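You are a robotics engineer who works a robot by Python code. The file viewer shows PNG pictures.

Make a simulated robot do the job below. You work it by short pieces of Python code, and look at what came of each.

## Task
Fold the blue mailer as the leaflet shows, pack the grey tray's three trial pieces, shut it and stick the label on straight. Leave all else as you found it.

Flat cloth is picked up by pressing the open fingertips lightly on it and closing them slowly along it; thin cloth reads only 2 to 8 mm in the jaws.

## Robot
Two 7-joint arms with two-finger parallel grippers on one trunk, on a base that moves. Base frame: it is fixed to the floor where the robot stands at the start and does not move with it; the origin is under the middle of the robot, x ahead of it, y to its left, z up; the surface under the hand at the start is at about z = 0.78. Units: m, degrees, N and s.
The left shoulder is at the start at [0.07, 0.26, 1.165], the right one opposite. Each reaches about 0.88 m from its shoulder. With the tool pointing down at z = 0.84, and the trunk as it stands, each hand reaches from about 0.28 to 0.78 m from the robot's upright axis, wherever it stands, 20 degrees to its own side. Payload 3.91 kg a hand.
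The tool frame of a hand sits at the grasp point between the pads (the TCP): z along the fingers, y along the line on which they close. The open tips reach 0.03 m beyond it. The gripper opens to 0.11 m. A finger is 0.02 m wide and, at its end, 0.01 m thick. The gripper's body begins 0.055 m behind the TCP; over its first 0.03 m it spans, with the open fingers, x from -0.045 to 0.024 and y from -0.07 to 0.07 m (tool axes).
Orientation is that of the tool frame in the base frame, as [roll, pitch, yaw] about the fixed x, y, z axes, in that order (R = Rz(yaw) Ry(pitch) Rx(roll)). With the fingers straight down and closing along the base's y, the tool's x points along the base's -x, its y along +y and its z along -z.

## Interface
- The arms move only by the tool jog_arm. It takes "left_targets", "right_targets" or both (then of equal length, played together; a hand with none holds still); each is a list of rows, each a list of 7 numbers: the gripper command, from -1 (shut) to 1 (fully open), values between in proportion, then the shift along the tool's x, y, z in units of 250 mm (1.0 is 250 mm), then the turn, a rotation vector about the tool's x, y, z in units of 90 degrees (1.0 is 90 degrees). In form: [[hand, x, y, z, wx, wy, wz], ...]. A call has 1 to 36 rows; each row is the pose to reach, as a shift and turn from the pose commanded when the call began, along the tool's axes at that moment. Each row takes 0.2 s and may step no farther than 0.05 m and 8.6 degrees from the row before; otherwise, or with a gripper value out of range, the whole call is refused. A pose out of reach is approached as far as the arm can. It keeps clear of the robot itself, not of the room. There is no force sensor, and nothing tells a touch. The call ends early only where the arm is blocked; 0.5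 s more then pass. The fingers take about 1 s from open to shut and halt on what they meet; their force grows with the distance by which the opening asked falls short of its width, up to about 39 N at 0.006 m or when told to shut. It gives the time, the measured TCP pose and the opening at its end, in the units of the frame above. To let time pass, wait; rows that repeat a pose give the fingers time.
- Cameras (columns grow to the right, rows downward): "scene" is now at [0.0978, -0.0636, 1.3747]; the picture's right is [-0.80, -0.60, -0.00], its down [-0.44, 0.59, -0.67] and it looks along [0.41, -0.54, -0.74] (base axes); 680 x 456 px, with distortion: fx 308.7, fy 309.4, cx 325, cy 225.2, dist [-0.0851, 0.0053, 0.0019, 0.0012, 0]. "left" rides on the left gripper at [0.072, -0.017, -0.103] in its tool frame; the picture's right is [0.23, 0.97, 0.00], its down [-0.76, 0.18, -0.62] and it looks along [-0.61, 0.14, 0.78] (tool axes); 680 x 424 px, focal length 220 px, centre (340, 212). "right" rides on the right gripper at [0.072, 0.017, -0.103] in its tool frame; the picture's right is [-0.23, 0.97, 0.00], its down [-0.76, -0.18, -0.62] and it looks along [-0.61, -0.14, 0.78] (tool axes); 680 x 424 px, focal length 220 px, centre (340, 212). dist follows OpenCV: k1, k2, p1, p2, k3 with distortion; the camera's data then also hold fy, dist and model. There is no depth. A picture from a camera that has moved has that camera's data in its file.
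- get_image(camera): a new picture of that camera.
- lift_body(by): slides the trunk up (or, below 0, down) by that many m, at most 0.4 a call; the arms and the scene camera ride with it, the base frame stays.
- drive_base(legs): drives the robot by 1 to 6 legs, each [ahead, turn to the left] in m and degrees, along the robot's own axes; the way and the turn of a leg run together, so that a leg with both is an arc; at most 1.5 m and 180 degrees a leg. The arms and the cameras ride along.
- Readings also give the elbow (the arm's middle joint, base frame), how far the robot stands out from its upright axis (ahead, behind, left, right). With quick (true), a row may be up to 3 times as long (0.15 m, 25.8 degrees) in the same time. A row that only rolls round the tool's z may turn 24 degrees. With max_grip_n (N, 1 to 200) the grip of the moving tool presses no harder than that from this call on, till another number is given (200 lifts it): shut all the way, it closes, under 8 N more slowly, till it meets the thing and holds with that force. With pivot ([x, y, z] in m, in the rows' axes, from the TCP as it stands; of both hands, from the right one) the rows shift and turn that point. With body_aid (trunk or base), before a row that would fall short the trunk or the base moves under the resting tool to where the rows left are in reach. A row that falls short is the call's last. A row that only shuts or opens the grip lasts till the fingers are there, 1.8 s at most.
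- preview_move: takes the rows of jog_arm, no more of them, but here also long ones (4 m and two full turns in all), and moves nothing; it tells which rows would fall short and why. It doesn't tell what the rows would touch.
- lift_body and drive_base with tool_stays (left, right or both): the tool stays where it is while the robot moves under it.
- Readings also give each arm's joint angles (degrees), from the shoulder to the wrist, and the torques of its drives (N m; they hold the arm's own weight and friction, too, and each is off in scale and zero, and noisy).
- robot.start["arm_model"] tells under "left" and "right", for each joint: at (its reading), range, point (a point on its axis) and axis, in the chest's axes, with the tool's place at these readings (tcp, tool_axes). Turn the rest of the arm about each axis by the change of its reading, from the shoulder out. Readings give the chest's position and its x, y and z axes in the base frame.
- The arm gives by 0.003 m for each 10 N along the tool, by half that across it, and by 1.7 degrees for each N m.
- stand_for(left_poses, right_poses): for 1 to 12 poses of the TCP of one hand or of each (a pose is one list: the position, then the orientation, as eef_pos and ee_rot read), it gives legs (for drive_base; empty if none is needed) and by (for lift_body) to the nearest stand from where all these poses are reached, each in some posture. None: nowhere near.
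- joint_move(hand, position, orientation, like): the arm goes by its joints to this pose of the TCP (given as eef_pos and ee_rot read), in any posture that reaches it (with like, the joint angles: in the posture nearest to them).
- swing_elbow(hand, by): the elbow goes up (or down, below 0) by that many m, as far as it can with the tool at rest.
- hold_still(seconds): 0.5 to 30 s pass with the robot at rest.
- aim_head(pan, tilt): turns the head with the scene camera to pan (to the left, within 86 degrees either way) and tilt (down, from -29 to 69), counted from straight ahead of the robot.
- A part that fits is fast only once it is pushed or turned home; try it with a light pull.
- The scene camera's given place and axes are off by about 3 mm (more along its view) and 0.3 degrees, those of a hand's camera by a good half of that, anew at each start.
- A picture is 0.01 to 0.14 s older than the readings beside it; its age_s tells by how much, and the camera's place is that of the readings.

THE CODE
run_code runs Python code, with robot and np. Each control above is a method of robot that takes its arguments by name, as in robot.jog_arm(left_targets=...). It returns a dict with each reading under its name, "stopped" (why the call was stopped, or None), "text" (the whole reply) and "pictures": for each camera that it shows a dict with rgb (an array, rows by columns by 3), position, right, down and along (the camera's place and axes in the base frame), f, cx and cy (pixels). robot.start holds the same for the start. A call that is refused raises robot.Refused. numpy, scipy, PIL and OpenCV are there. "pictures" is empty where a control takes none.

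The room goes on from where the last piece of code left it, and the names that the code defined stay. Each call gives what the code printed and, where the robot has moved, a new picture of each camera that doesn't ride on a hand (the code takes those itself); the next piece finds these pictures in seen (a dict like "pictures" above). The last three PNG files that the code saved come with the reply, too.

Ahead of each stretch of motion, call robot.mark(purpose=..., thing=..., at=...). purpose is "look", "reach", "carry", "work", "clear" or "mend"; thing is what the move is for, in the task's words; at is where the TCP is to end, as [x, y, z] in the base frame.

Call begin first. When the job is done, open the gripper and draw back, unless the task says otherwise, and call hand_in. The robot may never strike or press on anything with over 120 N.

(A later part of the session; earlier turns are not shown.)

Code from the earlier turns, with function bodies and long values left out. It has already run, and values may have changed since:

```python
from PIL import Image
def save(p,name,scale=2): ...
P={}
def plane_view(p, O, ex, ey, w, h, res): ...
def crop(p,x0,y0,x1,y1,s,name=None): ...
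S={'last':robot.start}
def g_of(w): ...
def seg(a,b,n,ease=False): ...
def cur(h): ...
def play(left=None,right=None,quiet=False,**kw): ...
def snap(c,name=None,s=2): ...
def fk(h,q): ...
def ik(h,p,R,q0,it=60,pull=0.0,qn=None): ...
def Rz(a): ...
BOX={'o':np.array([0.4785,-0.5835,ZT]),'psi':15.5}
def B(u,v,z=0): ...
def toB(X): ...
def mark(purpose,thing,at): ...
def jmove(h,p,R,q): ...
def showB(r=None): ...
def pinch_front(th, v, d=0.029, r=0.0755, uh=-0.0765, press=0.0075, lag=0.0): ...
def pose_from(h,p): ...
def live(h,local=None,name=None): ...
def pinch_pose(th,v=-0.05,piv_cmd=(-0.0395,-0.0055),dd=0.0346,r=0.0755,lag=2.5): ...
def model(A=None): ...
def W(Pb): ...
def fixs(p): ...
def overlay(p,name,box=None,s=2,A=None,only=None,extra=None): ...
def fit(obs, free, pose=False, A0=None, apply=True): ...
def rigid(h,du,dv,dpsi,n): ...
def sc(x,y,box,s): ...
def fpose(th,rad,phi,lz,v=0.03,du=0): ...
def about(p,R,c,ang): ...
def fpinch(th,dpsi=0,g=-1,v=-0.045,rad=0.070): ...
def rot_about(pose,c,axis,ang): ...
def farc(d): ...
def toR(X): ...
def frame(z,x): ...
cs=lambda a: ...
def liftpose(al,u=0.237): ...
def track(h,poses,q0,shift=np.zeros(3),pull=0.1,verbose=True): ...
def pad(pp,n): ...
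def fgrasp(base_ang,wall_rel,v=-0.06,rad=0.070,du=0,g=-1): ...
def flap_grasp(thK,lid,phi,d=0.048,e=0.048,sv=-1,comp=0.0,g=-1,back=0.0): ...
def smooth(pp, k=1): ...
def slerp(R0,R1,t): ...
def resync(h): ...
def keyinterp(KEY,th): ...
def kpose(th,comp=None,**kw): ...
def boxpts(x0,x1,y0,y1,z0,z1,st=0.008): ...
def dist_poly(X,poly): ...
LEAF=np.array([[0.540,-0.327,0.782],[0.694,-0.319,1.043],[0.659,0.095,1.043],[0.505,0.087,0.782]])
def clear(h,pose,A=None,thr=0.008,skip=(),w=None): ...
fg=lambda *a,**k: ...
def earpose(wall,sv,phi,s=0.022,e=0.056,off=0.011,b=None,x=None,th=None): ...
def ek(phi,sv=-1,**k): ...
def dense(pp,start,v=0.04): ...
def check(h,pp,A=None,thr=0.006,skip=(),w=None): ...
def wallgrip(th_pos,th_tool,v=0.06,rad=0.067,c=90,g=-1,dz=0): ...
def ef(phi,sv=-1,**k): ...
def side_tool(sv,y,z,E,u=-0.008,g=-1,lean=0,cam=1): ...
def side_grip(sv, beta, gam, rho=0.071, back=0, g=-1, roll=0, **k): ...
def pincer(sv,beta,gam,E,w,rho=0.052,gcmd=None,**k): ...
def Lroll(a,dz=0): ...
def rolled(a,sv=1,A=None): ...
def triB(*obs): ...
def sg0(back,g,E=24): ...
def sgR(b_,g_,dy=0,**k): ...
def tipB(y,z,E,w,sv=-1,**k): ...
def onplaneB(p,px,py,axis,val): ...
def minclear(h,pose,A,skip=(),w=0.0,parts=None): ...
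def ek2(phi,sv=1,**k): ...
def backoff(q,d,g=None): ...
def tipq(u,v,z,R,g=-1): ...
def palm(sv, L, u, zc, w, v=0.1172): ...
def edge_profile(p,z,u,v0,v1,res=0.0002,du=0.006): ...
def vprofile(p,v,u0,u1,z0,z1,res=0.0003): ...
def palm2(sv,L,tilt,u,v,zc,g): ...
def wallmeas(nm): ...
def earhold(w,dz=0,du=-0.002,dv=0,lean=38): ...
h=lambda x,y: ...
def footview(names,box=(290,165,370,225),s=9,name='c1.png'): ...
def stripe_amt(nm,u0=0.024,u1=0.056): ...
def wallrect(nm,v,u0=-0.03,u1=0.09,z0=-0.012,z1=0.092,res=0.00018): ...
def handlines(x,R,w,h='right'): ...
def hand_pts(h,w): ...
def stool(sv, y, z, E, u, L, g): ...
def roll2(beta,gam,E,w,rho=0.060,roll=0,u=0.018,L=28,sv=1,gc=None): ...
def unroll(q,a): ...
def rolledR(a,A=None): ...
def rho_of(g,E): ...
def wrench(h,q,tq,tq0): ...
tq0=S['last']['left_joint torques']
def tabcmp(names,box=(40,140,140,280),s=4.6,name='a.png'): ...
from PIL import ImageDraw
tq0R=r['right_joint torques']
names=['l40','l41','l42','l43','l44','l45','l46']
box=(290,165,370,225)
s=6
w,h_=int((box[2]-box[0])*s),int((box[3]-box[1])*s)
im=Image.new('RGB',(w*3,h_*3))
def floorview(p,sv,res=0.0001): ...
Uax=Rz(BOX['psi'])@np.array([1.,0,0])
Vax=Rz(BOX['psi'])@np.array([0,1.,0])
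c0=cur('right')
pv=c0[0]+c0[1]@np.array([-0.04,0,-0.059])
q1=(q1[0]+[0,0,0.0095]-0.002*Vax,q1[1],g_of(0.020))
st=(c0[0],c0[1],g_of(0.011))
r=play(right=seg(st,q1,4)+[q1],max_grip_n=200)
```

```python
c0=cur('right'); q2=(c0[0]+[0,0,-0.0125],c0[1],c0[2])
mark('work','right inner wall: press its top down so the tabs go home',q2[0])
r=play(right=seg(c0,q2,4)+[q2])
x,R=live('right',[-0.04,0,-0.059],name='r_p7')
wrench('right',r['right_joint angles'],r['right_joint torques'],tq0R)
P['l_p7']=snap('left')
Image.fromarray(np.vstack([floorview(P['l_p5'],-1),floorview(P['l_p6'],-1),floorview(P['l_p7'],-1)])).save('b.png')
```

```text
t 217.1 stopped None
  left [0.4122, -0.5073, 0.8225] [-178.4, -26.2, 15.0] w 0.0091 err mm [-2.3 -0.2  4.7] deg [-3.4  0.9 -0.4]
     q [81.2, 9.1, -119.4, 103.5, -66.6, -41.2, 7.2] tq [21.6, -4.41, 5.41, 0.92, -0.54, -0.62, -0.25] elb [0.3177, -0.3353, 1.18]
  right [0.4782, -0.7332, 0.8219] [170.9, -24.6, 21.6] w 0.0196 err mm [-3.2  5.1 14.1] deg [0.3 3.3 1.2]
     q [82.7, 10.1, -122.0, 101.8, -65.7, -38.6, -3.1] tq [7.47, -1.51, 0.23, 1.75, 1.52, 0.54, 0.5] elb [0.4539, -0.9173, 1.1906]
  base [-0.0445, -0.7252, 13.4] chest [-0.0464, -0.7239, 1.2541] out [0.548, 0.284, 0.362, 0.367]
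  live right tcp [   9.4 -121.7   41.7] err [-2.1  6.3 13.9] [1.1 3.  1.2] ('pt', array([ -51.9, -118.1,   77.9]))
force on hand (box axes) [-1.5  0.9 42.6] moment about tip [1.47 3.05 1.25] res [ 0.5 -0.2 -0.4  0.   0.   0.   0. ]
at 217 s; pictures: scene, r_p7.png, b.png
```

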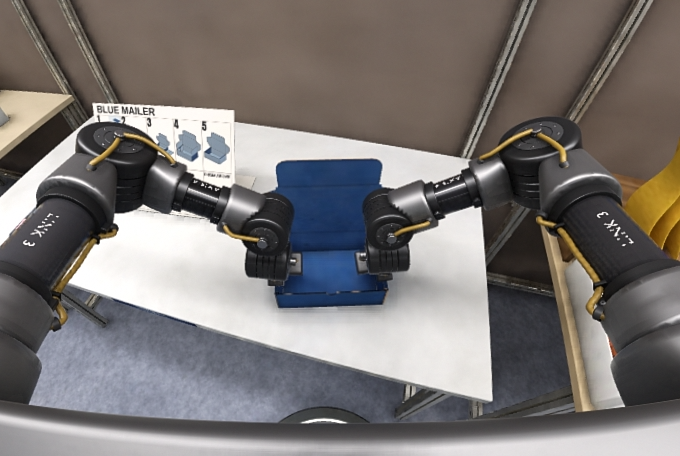

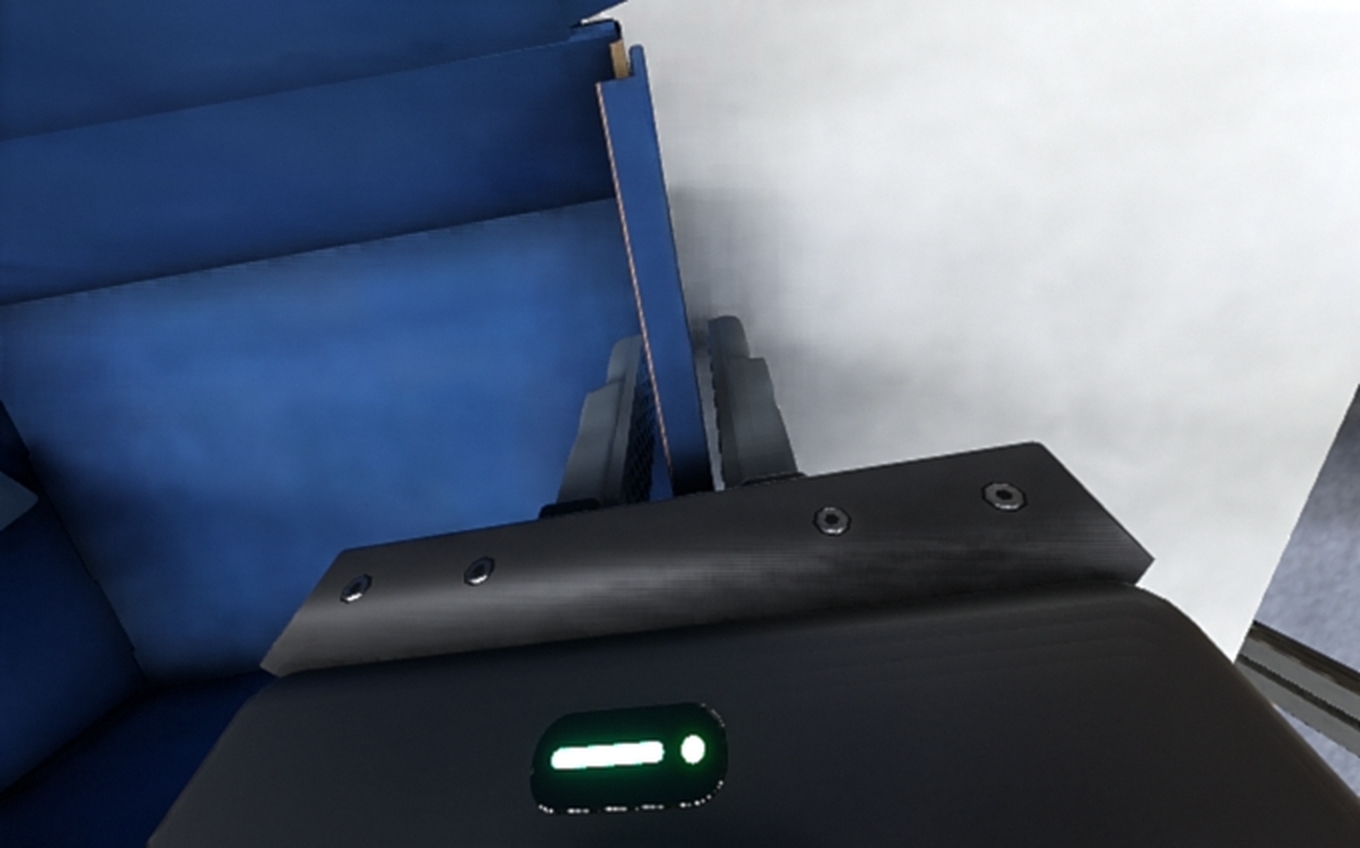

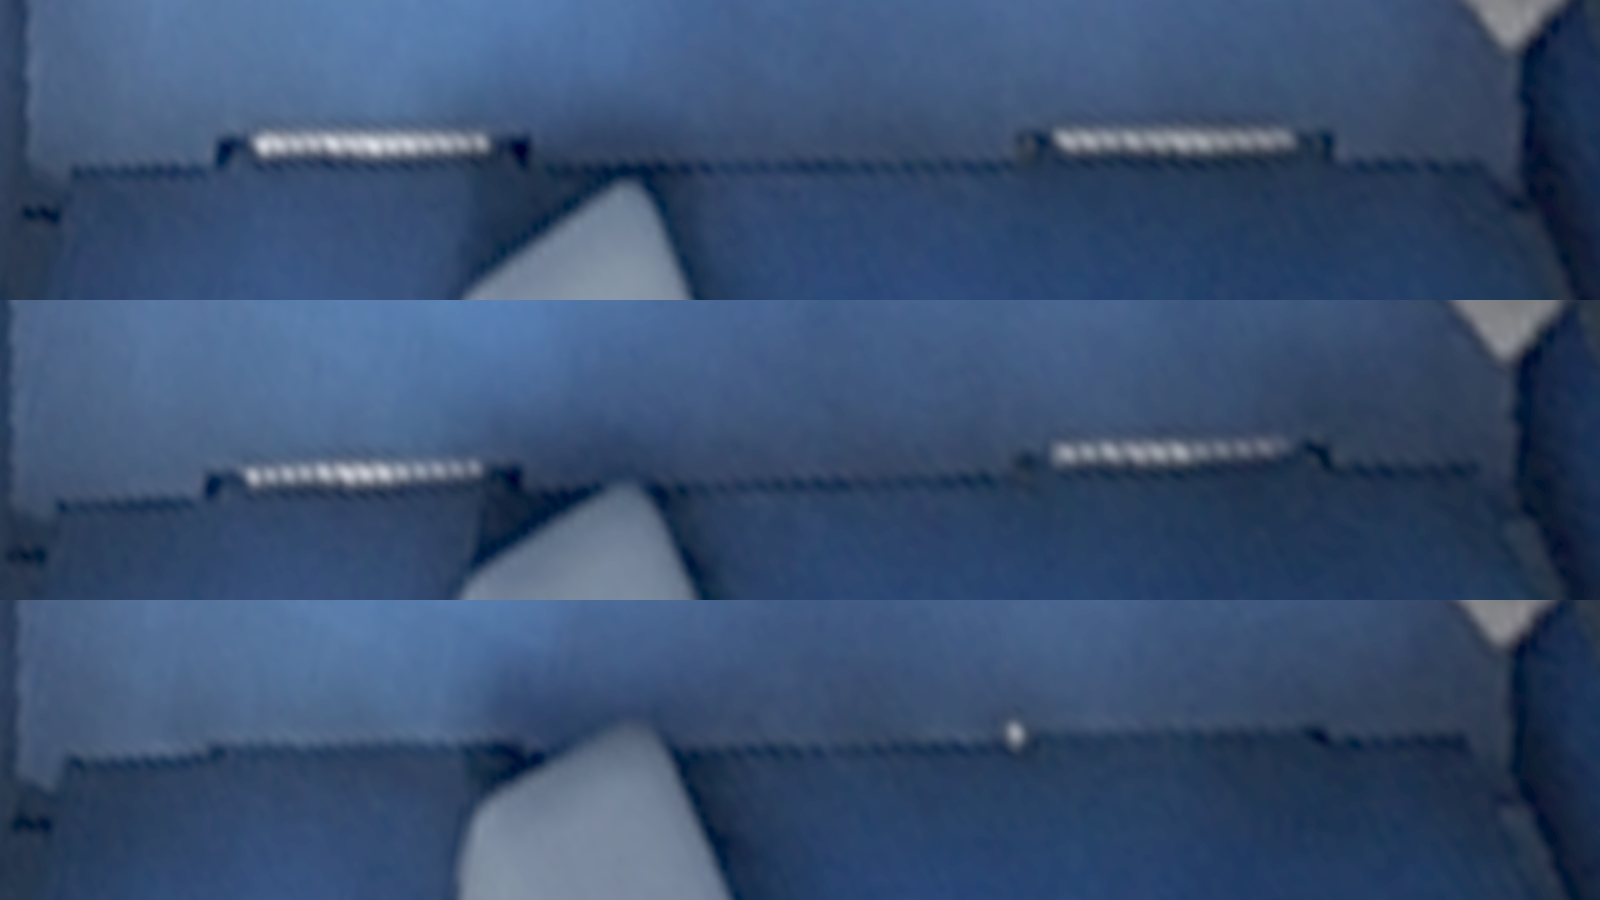

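```python
def floorview2(p,sv,res=0.0001):
    O=B(0.080,sv*0.104,0.00275); ex=-Rz(BOX['psi'])@[1,0,0]; ey=Rz(BOX['psi'])@[0,sv,0]
    a=plane_view(p,O,ex,ey,0.16,0.02,res).astype(float)
    return np.clip((a/255)**0.55*255*1.2,0,255).astype(np.uint8)
Image.fromarray(np.vstack([floorview2(P[n],1) for n in ('r_p1','r_p3','r_p4','r_p5')]+[floorview2(P['l_p7'],-1)])).save('b.png')
for n in ('r_p1','r_p5','l_p7'): print(n,np.round(toB(P[n]['position'])*1000))
```

```text
r_p1 [  17. -139.  174.]
r_p5 [  32. -135.  167.]
l_p7 [ 29. 128. 168.]
at 217 s; pictures: b.png
```

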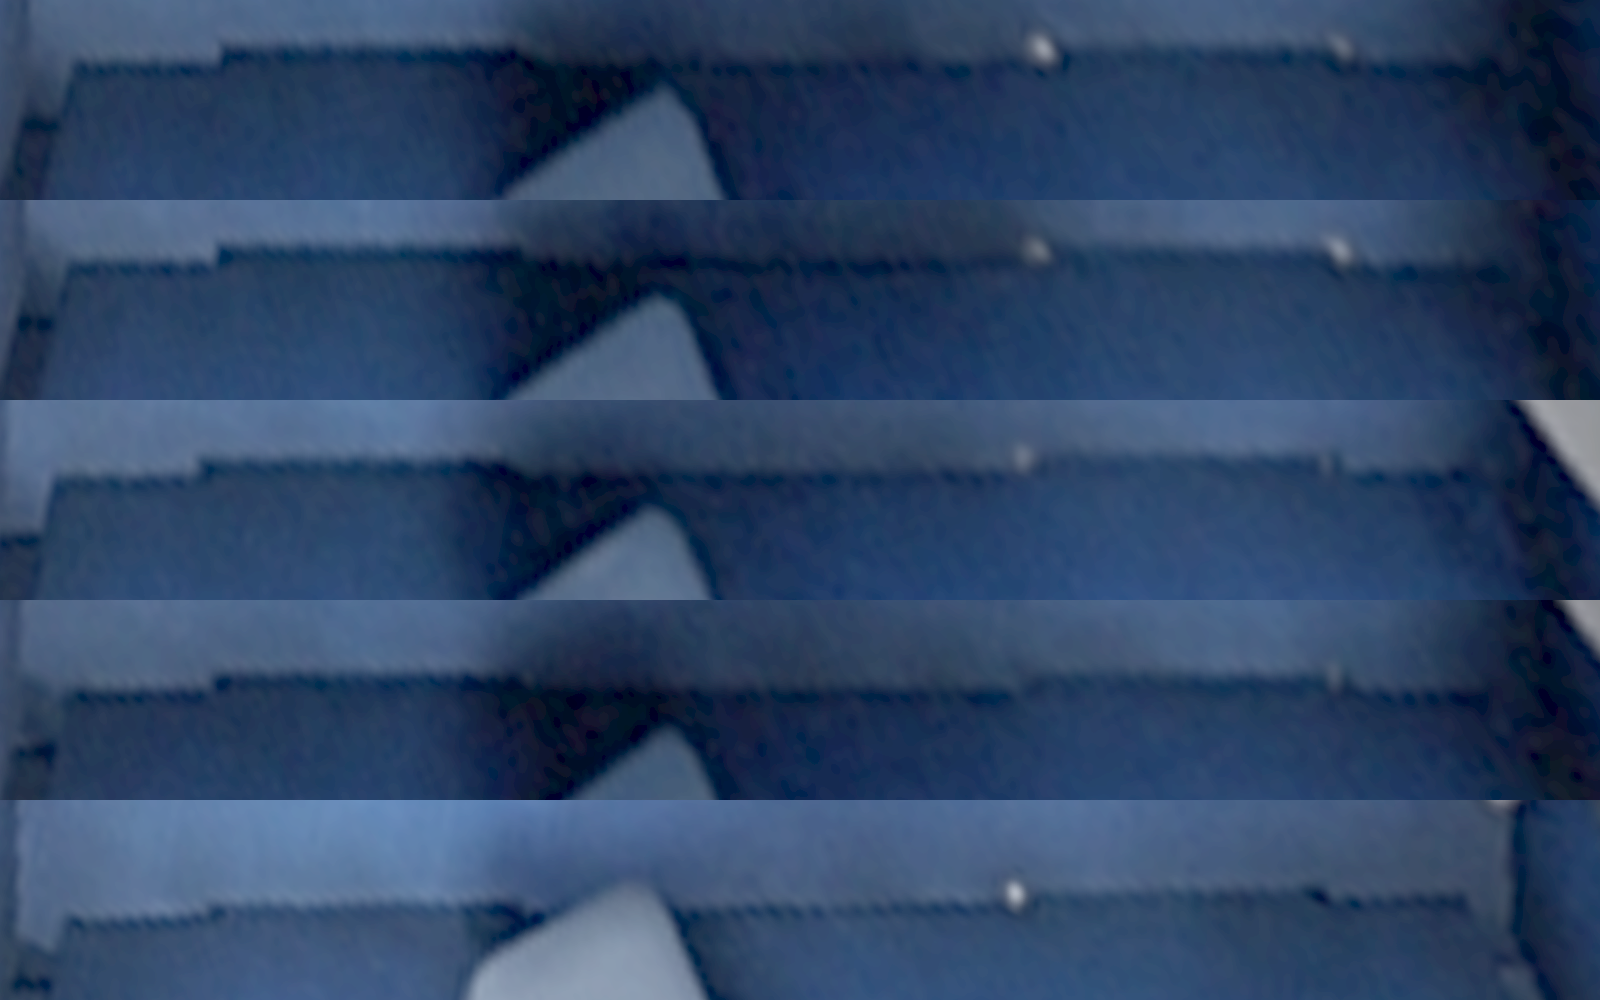

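```python
print(np.round(LEAF,3))
for n in ('scene','s1','s2','s3','s4'):
    print(n,np.round(P[n]['position'],3),np.round(P[n]['along'],2))
bl=np.array([0.505,0.087,0.78]); br=np.array([0.540,-0.327,0.78]); tl=np.array([0.659,0.095,1.043])
ex=(br-bl)/np.linalg.norm(br-bl); ey=(bl-tl)/np.linalg.norm(bl-tl)
Image.fromarray(plane_view(P['s2'],tl-0.01*ex-0.01*ey,ex,ey,0.44,0.33,0.0003)).save('a.png')
save(P['s2'],'b.png',2); save(P['l2'],'c.png',2)
```

```text
[[ 0.54  -0.327  0.782]
 [ 0.694 -0.319  1.043]
 [ 0.659  0.095  1.043]
 [ 0.505  0.087  0.782]]
scene [ 0.098 -0.064  1.375] [ 0.41 -0.54 -0.74]
s1 [0.134 0.007 1.383] [ 0.74  0.06 -0.67]
s2 [0.134 0.005 1.383] [ 0.74  0.07 -0.67]
s3 [ 0.056 -0.081  1.379] [ 0.05 -0.71 -0.71]
s4 [ 0.079 -0.695  1.45 ] [ 0.6   0.14 -0.79]
at 217 s; pictures: a.png, b.png, c.png
```

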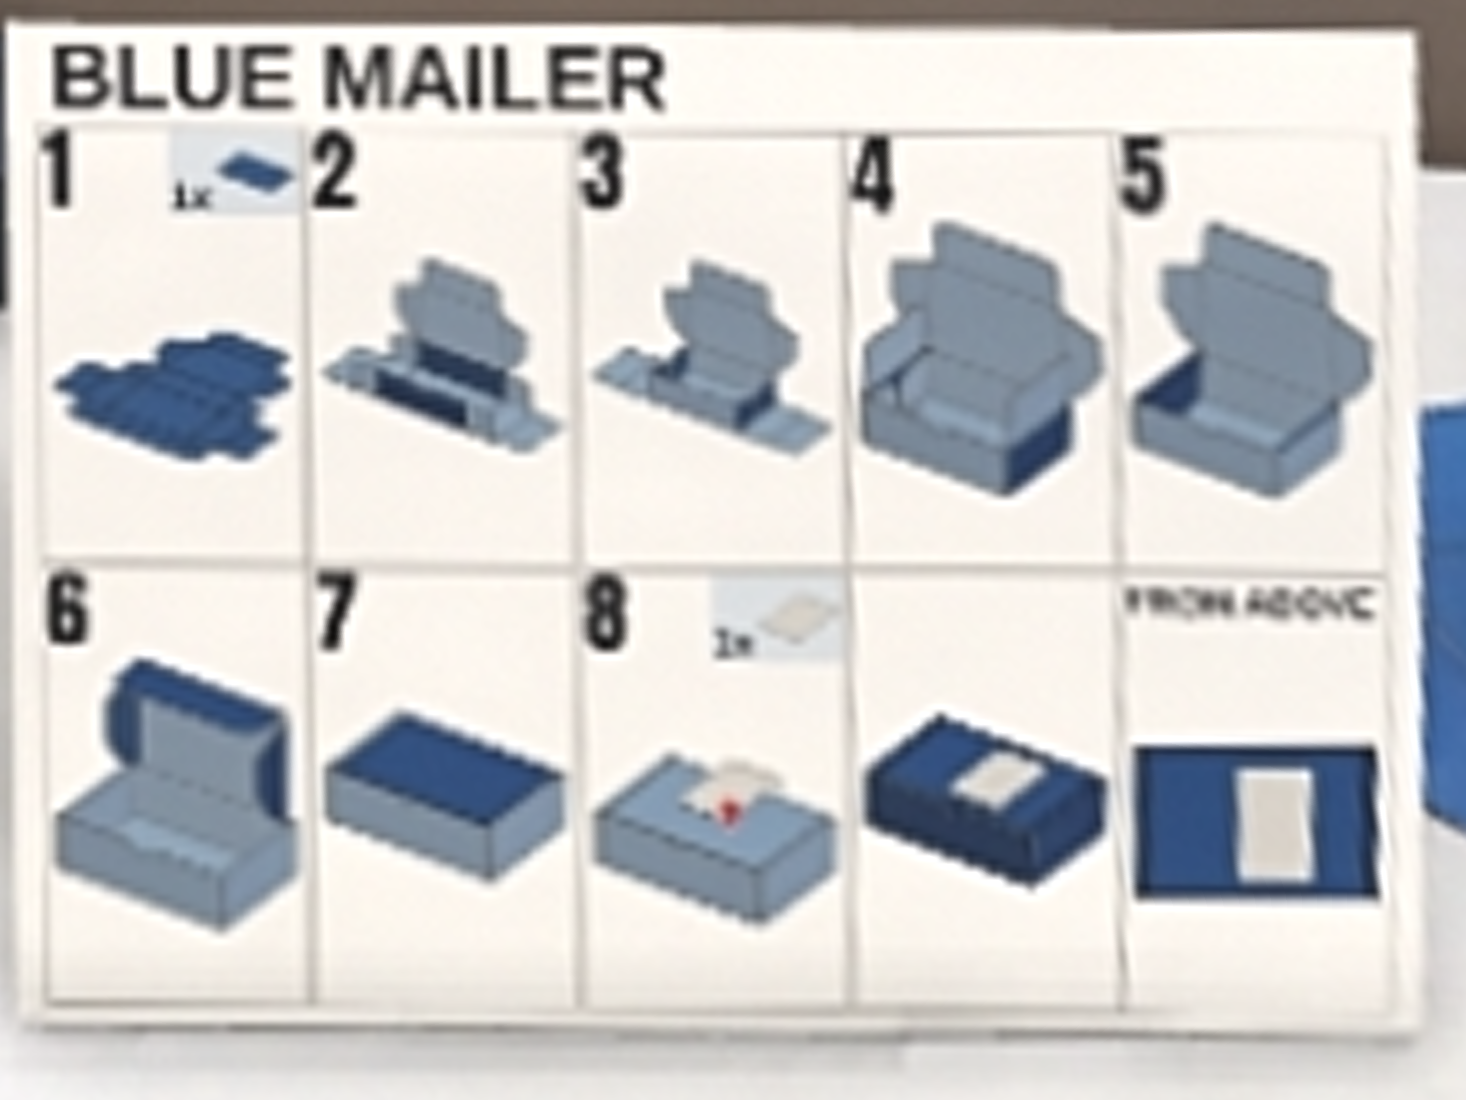

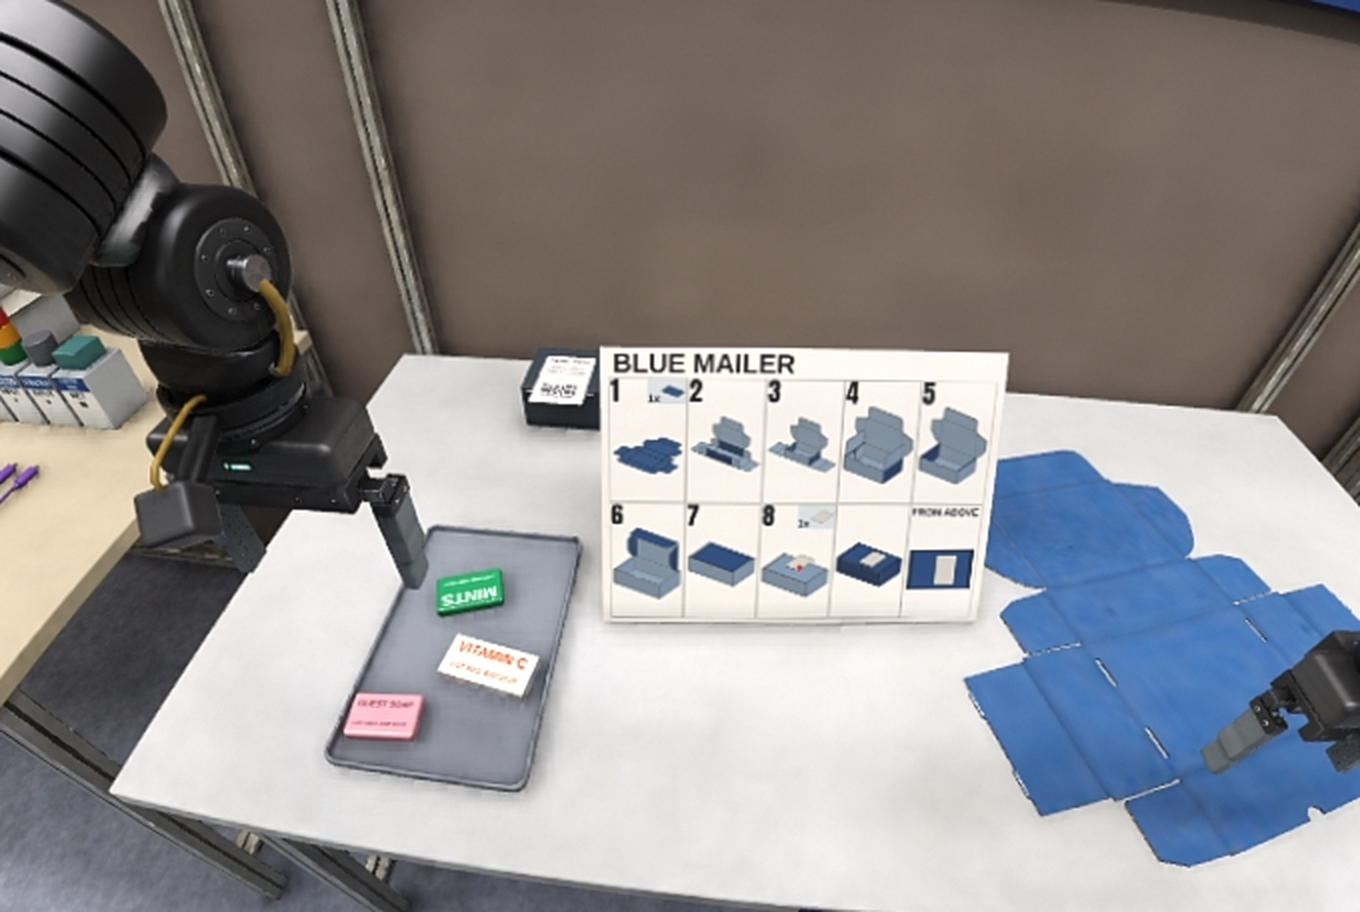

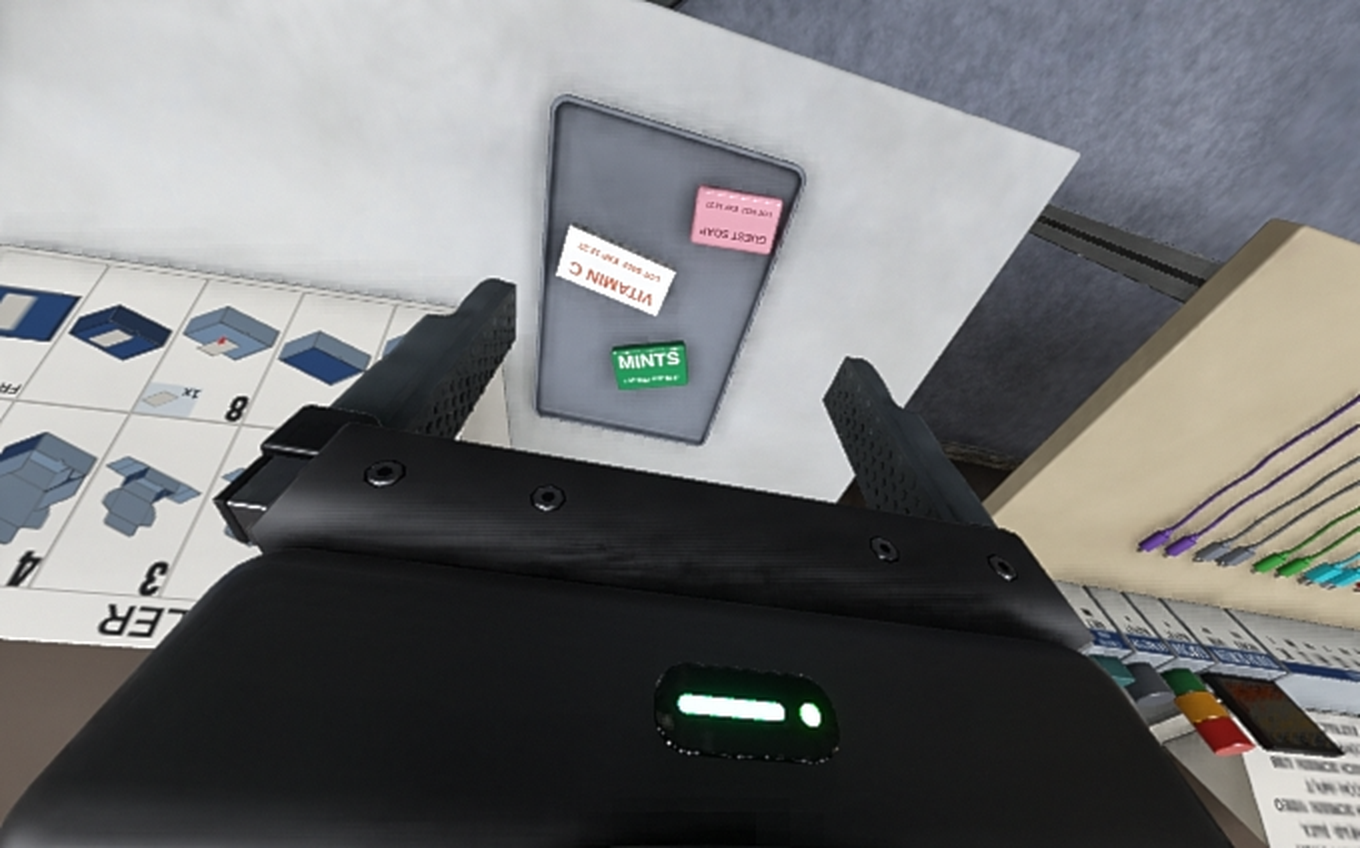

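```python
c0=cur('left')
pv=c0[0]+c0[1]@np.array([-0.04,0,-0.059])
q1=rot_about(c0,pv,Uax,4.5)
print('tip before/after',np.round(toB(c0[0]+0.03*c0[1][:,2])*1000,1),np.round(toB(q1[0]+0.03*q1[1][:,2])*1000,1),np.round(toB(pv)*1000,1))
q1=(q1[0]+0.003*Vax,q1[1],g_of(0.020))
q2=(q1[0]+[0,0,-0.0115],q1[1],q1[2])
mark('work','left inner wall: press it out against the ears and its top down',q2[0])
r=play(left=seg((c0[0],c0[1],g_of(0.011)),q1,3)+seg(q1,q2,3)+[q2])
x,R=live('left',[-0.04,0,-0.059],name='l_p8')
wrench('left',r['left_joint angles'],r['left_joint torques'],tq0)
P['r_p8']=snap('right')
Image.fromarray(np.vstack([floorview2(P[n],1) for n in ('r_p5','r_p7','r_p8')]+[floorview2(P[n],-1) for n in ('l_p7','l_p8')])).save('b.png')
```

```text
tip before/after [ 25.5 114.8  11.4] [ 25.5 119.4  11.9] [-51.6 110.1  71. ]
t 218.7 stopped None
  left [0.4116, -0.5068, 0.8205] [-171.3, -24.9, 11.4] w 0.0211 err mm [-1.3 -5.  13.9] deg [-1.8  2.4 -0.6]
     q [81.2, 5.1, -120.1, 100.0, -72.7, -37.7, 8.8] tq [7.56, -0.17, -1.75, 0.11, 0.84, 1.08, 0.44] elb [0.3247, -0.3644, 1.1796]
  right [0.4783, -0.7333, 0.8215] [170.9, -24.2, 21.4] w 0.0196 err mm [-3.1  5.  13.7] deg [0.1 3.7 0.9]
     q [82.6, 10.0, -121.9, 101.2, -65.7, -38.0, -3.4] tq [7.31, -2.24, 0.1, 2.35, 1.18, 0.85, 0.48] elb [0.455, -0.9139, 1.1873]
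  base [-0.0445, -0.7252, 13.4] chest [-0.0476, -0.7254, 1.2536] out [0.549, 0.284, 0.336, 0.367]
  live left tcp [  8.6 114.9  42. ] err [-2.8 -3.4 15.4] [-1.1  2.9 -0.8] ('pt', array([-52.7, 111.2,  78.2]))
force on hand (box axes) [ 5.7 -2.  40.7] moment about tip [-0.28  3.75 -0.42] res [-0.1  0.   0.1 -0.  -0.  -0.  -0. ]
at 219 s; pictures: scene, l_p8.png, b.png
```

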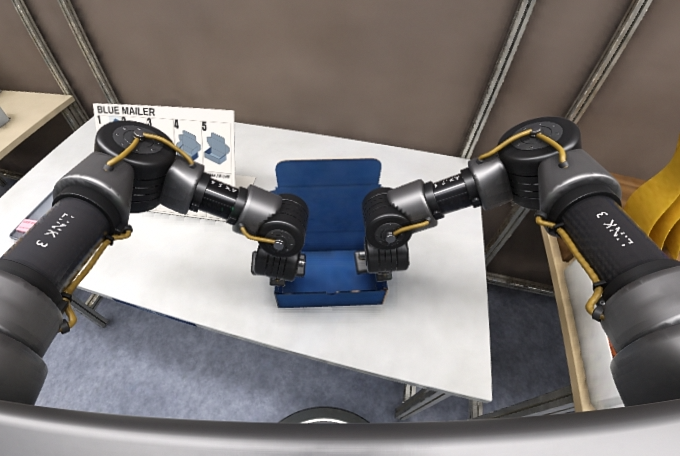

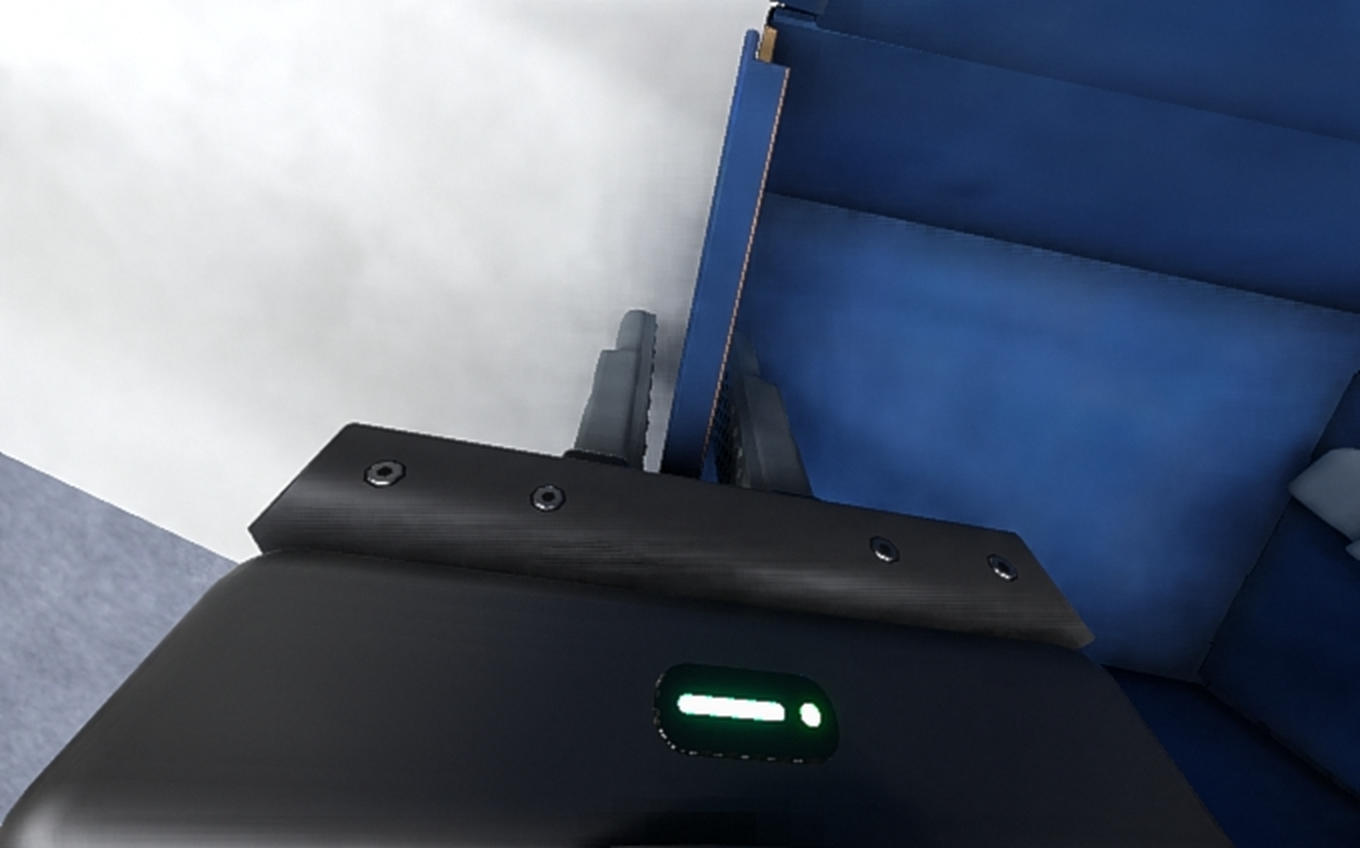

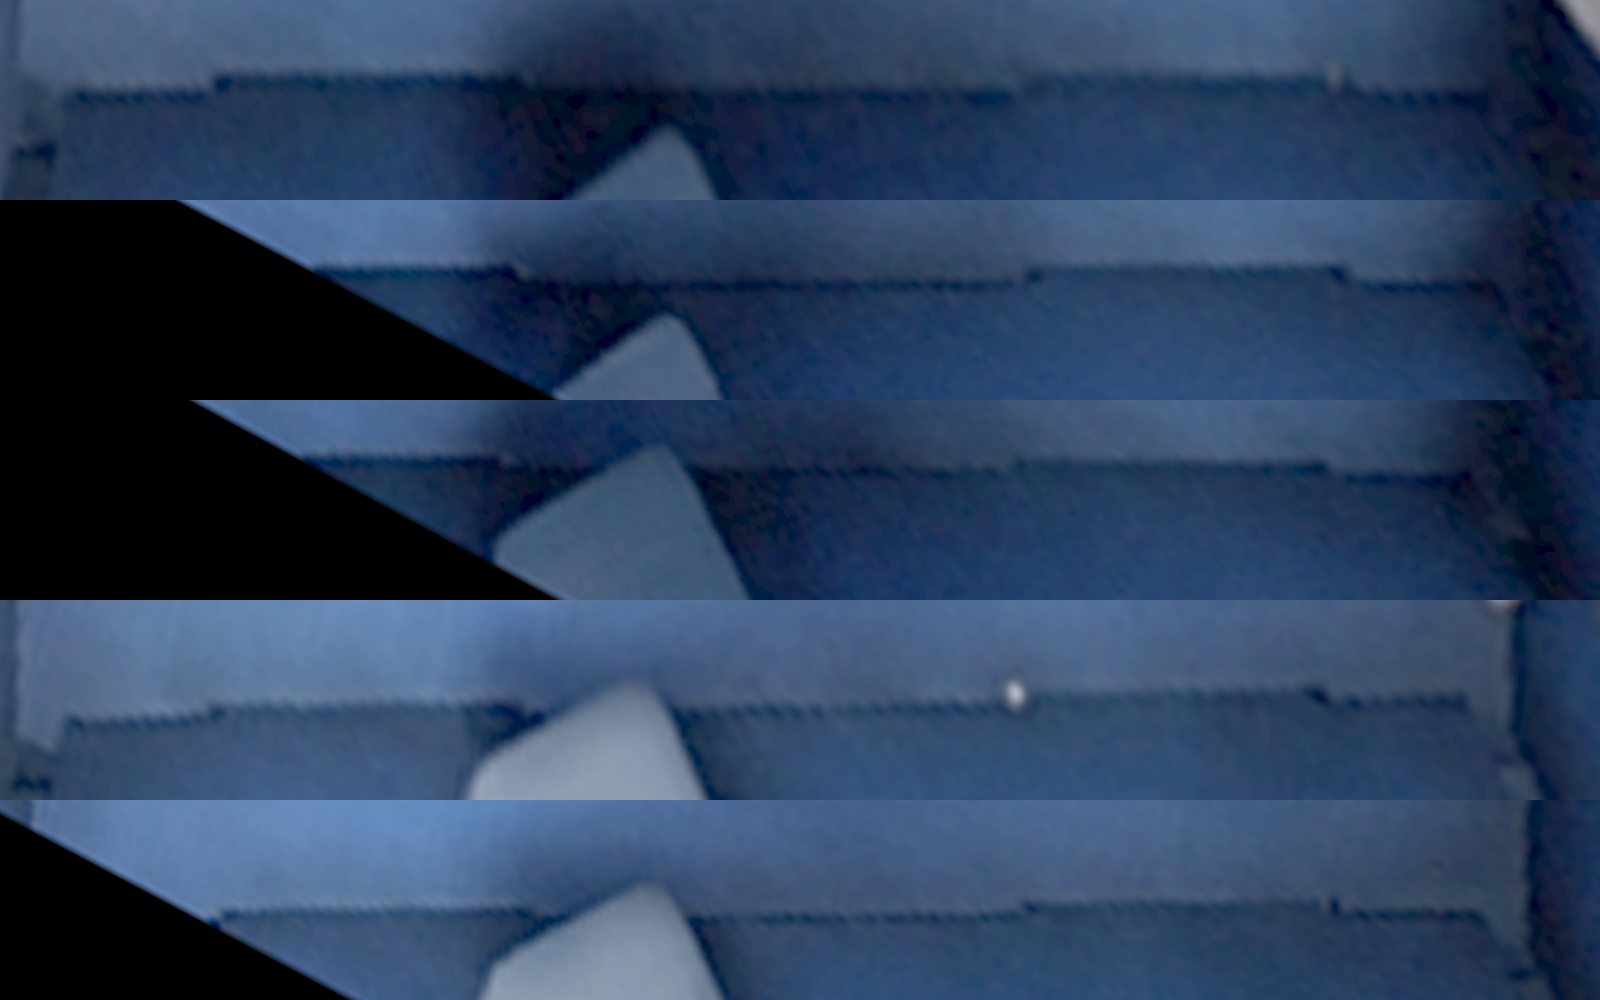

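```python
cl,cr=cur('left'),cur('right')
ul=(cl[0]+[0,0,0.016]-0.004*Vax,cl[1],g_of(0.028)); ur=(cr[0]+[0,0,0.016]+0.004*Vax,cr[1],g_of(0.028))
gl=stool(1,0.1125,0.030,90,0.018,26,g_of(0.034)); gr=stool(-1,0.1220,0.030,90,0.022,22,g_of(0.034))
mark('clear','side walls: unload and let go',gr[0])
r=play(left=seg(cl,ul,3)+seg(ul,gl,3),right=seg(cr,ur,3)+seg(ur,gr,3))
showB()
snap('left','l_p9'); snap('right','r_p9')
Image.fromarray(np.vstack([floorview2(P[n],1) for n in ('r_p8','r_p9')]+[floorview2(P[n],-1) for n in ('l_p8','l_p9')])).save('b.png')
```

```text
t 220.4 stopped None
  left [0.4151, -0.5081, 0.8383] [180.0, -26.0, 16.2] w 0.0337 err mm [-0.4 -1.  -1.3] deg [-0.  -0.   0.1]
     q [84.1, 9.6, -119.8, 106.4, -66.1, -39.7, 9.7] tq [27.18, 0.33, 7.78, 0.35, -0.16, -0.73, 0.05] elb [0.3211, -0.333, 1.197]
  right [0.4871, -0.7279, 0.8381] [-179.8, -21.8, 16.1] w 0.0336 err mm [ 0.5  2.7 -1.8] deg [0.1 0.2 0. ]
     q [84.7, 16.2, -118.6, 104.2, -58.5, -33.8, -7.9] tq [24.92, -0.36, 7.71, 1.43, 0.37, -0.85, -0.19] elb [0.4606, -0.9532, 1.2019]
  base [-0.0446, -0.7252, 13.4] chest [-0.0432, -0.7246, 1.2517] out [0.566, 0.284, 0.367, 0.41]
  B left tcp [ 11.8 111.6  58.3] tip [ 24.9 111.6  31.3] errB [-0.7 -0.9 -1.3] w 0.0337
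  B right tcp [  19.8 -119.5   58.1] tip [  31.  -119.4   30.2] errB [ 1.3  2.5 -1.8] w 0.0336
at 220 s; pictures: scene, l_p9.png, r_p9.png, b.png
```

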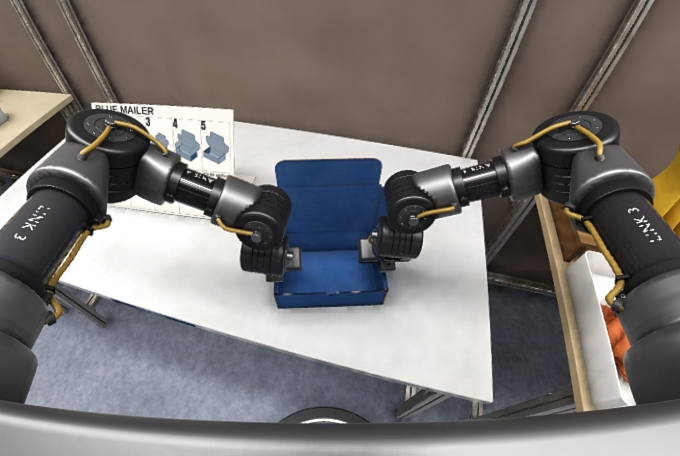

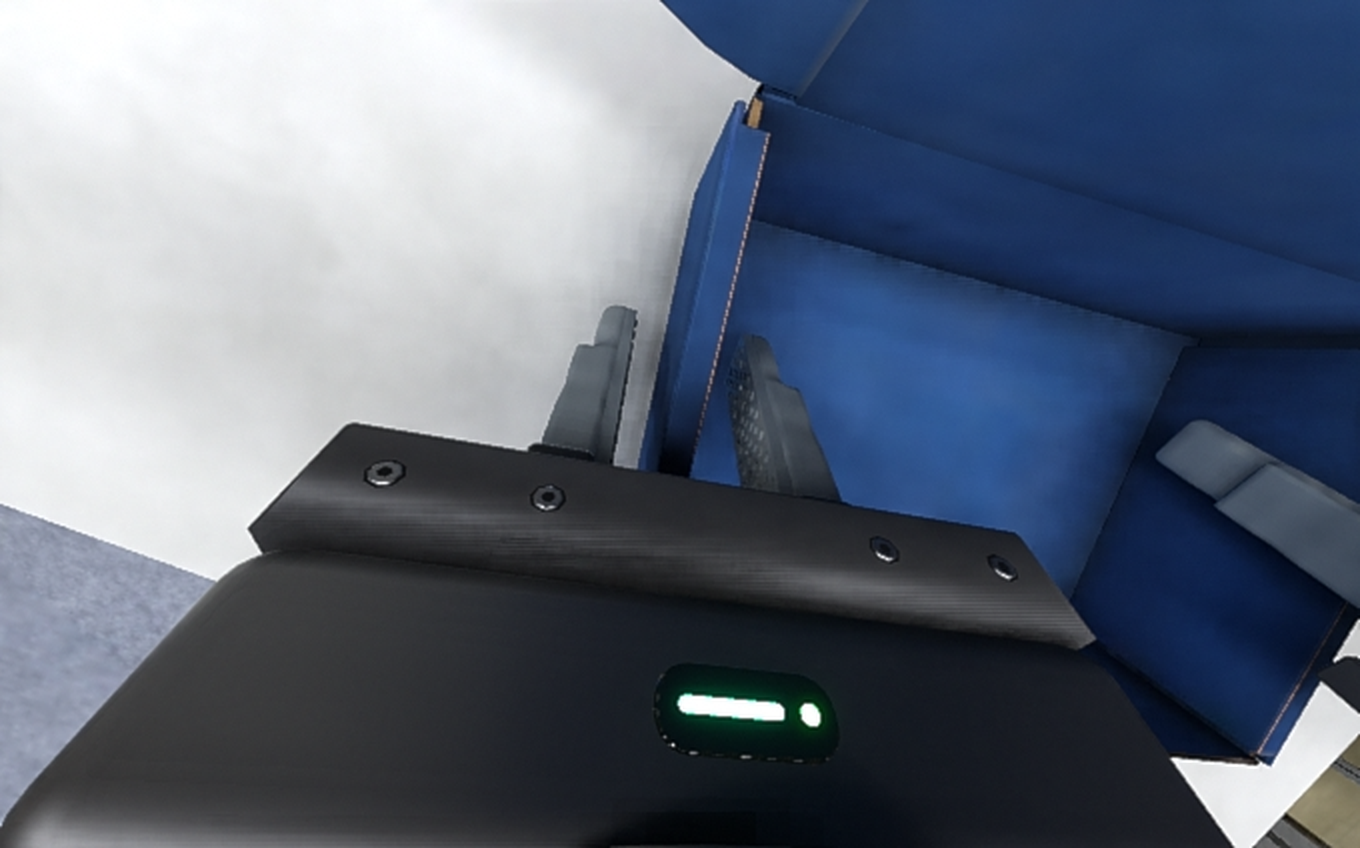

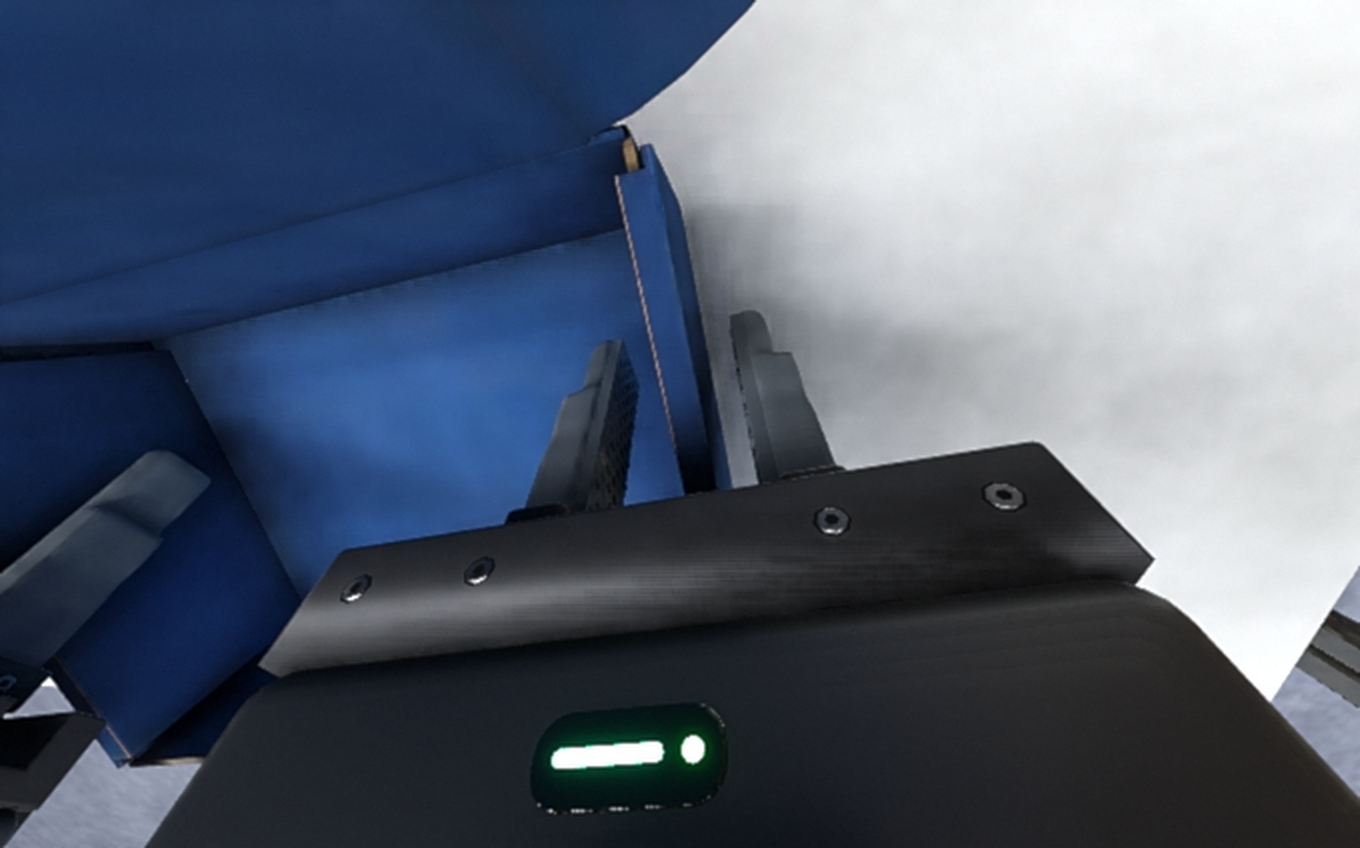

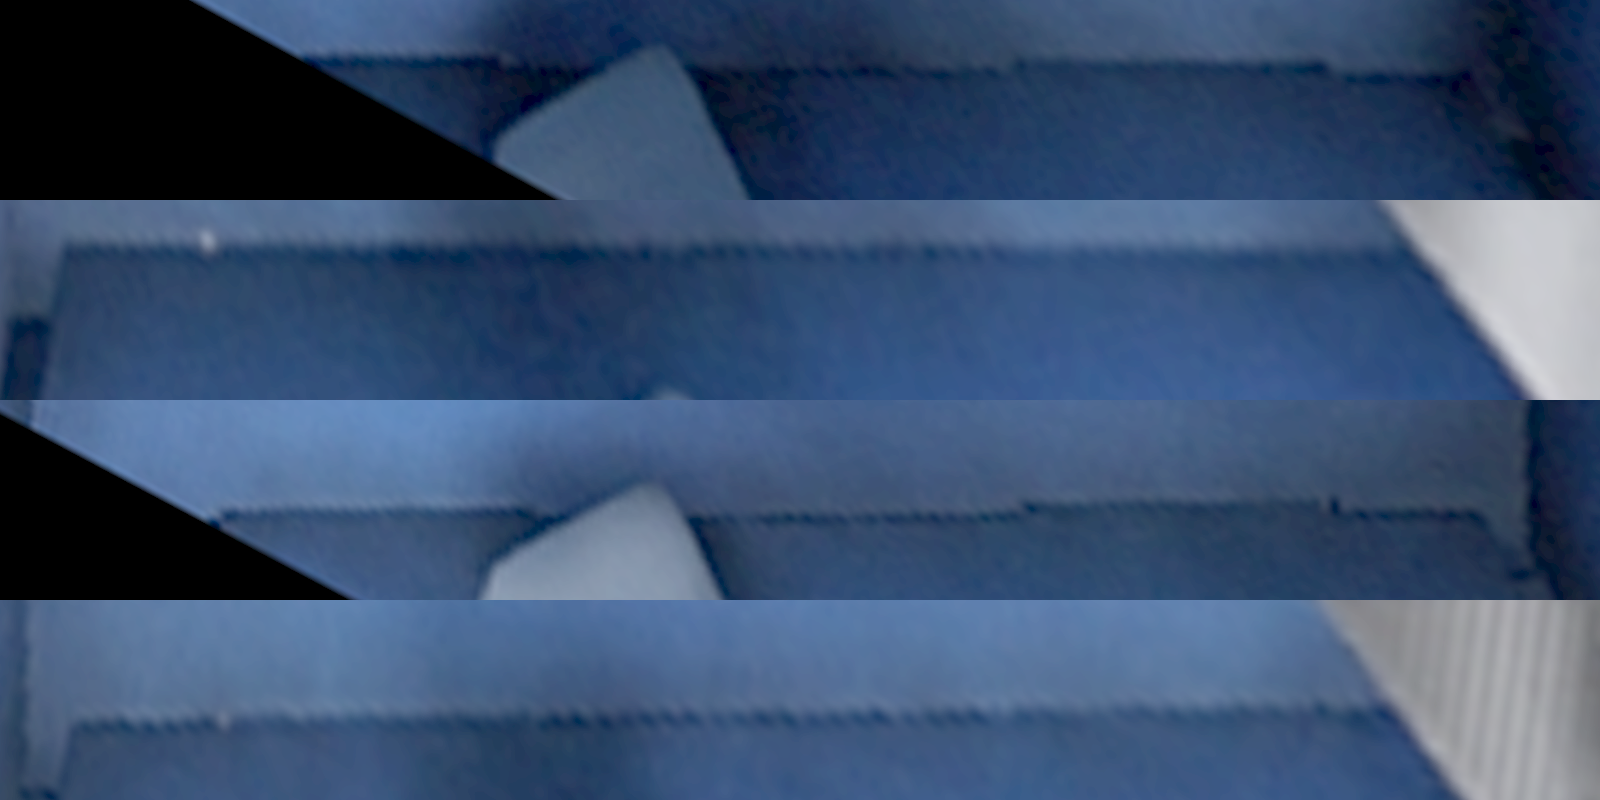

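```python
def lidax(lid,thK=88):
    c,s=cs(thK); o=np.array([0.0765,0,0.0015])+0.0755*np.array([c,0,s])
    c,s=cs(thK+lid); return o,np.array([c,0,s]),np.array([-s,0,c])
def fpinch(sv,lid,phi,s=0.118,t=0.042,L=25,g=-1,thK=88,back=0):
    o,er,n=lidax(lid,thK); V_=np.array([0,sv,0.]); c,sn=cs(phi); ee=V_*c+n*sn
    cl,sl=cs(L); z=-er*cl-ee*sl
    p=o+s*er+0.110*V_+t*ee-back*z
    return B(*p),frame(z,-ee*cl+er*sl),g
def ikR(h,poses,q0,boxR,psiR,chz=1.25,verbose=True,pull=0.05):
    # box at boxR (x,y) and heading psiR relative to the robot
    q=np.array(q0,float); out=[]
    for p,R,*_ in poses:
        pb=toB(p); Rb=Rz(-BOX['psi'])@R
        pr=np.array([boxR[0],boxR[1],0.78])+Rz(psiR)@pb; Rr=Rz(psiR)@Rb
        q,e=ik(h,pr-[0,0,chz],Rr,q,pull=pull); pts=fk(h,q)[2]
        out.append((q,e))
        if verbose: print('   ',np.round(q).astype(int),round(e,3),'elb',np.round(pts[3]+[0,0,chz],2),'wr',np.round(pts[5]+[0,0,chz],2))
    return out
qL=S['last']['left_joint angles']; qR=S['last']['right_joint angles']
seq=[fpinch(1,0,0),fpinch(1,0,45),fpinch(1,0,95),fpinch(1,25,95),fpinch(1,48,95),fpinch(1,55,95,L=32)]
for D,chz in ((0.48,1.25),(0.55,1.25),(0.55,1.17),(0.6,1.2)):
    print(D,chz); ikR('left',seq,qL,(D,0),0,chz)
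```

```text
0.48 1.25
    [ 100   30 -116   93  -46   20 -112] 0.0 elb [0.41 0.43 1.3 ] wr [0.57 0.23 1.15]
    [  96   33 -106  112  -56  -12  -58] 0.0 elb [0.4  0.44 1.28] wr [0.48 0.2  1.15]
    [ 103   11 -114  113  -72  -18   15] 0.0 elb [0.44 0.31 1.32] wr [0.45 0.1  1.15]
    [ 105  -18 -141  129  -83  -47   73] 0.0 elb [0.42 0.13 1.32] wr [0.33 0.1  1.08]
    [  99  -23 -147  121  -84  -50   77] 0.094 elb [0.41 0.1  1.28] wr [0.34 0.08 1.04]
    [  97  -23 -147  114  -84  -51   73] 0.15 elb [0.41 0.1  1.27] wr [0.35 0.07 1.02]
0.55 1.25
    [ 100   21 -121   72  -44   32 -118] 0.0 elb [0.43 0.37 1.3 ] wr [0.64 0.23 1.15]
    [  95   29 -105   95  -55   -4  -69] 0.0 elb [0.42 0.42 1.27] wr [0.55 0.2  1.15]
    [  98   12 -109   96  -72  -16   -2] 0.0 elb [0.44 0.31 1.3 ] wr [0.52 0.1  1.15]
    [  99    1 -127  116  -78  -50   38] 0.0 elb [0.45 0.24 1.29] wr [0.4  0.1  1.08]
    [  93  -13 -147  109  -84  -65   64] 0.056 elb [0.44 0.16 1.24] wr [0.38 0.11 1.  ]
    [  77    4 -143  109  -14 -115  -20] 0.0 elb [0.43 0.27 1.14] wr [0.32 0.1  0.91]
0.55 1.17
    [ 108   22 -119   74  -50   37 -117] 0.0 elb [0.42 0.38 1.26] wr [0.64 0.23 1.15]
    [ 104   29 -104   97  -59    3  -64] 0.0 elb [0.41 0.42 1.25] wr [0.55 0.2  1.15]
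    [ 110   12 -110   99  -72   -6    0] 0.0 elb [0.43 0.31 1.29] wr [0.52 0.1  1.15]
    [ 112    1 -126  122  -75  -39   39] 0.0 elb [0.43 0.24 1.3 ] wr [0.4  0.1  1.08]
    [ 110  -23 -147  123  -84  -49   78] 0.048 elb [0.4  0.1  1.26] wr [0.37 0.09 1.01]
    [ 108  -23 -147  117  -84  -50   75] 0.105 elb [0.4  0.1  1.25] wr [0.38 0.07 1.  ]
0.6 1.2
    [ 103   13 -127   55  -46   47 -122] 0.0 elb [0.44 0.32 1.27] wr [0.69 0.23 1.15]
    [  99   25 -104   83  -58    5  -74] 0.0 elb [0.42 0.39 1.25] wr [0.6  0.2  1.15]
    [ 102   11 -107   84  -72   -9  -12] 0.0 elb [0.44 0.3  1.27] wr [0.57 0.1  1.15]
    [ 101    9 -118  110  -74  -44   19] 0.0 elb [0.44 0.29 1.26] wr [0.45 0.1  1.08]
    [ 100  -14 -147  110  -84  -61   65] 0.026 elb [0.43 0.15 1.23] wr [0.41 0.1  0.99]
    [  68   15 -108  107  -64 -112   -5] 0.0 elb [0.41 0.33 1.05] wr [0.37 0.1  0.91]
at 220 s; pictures: none, as the robot has not moved
```

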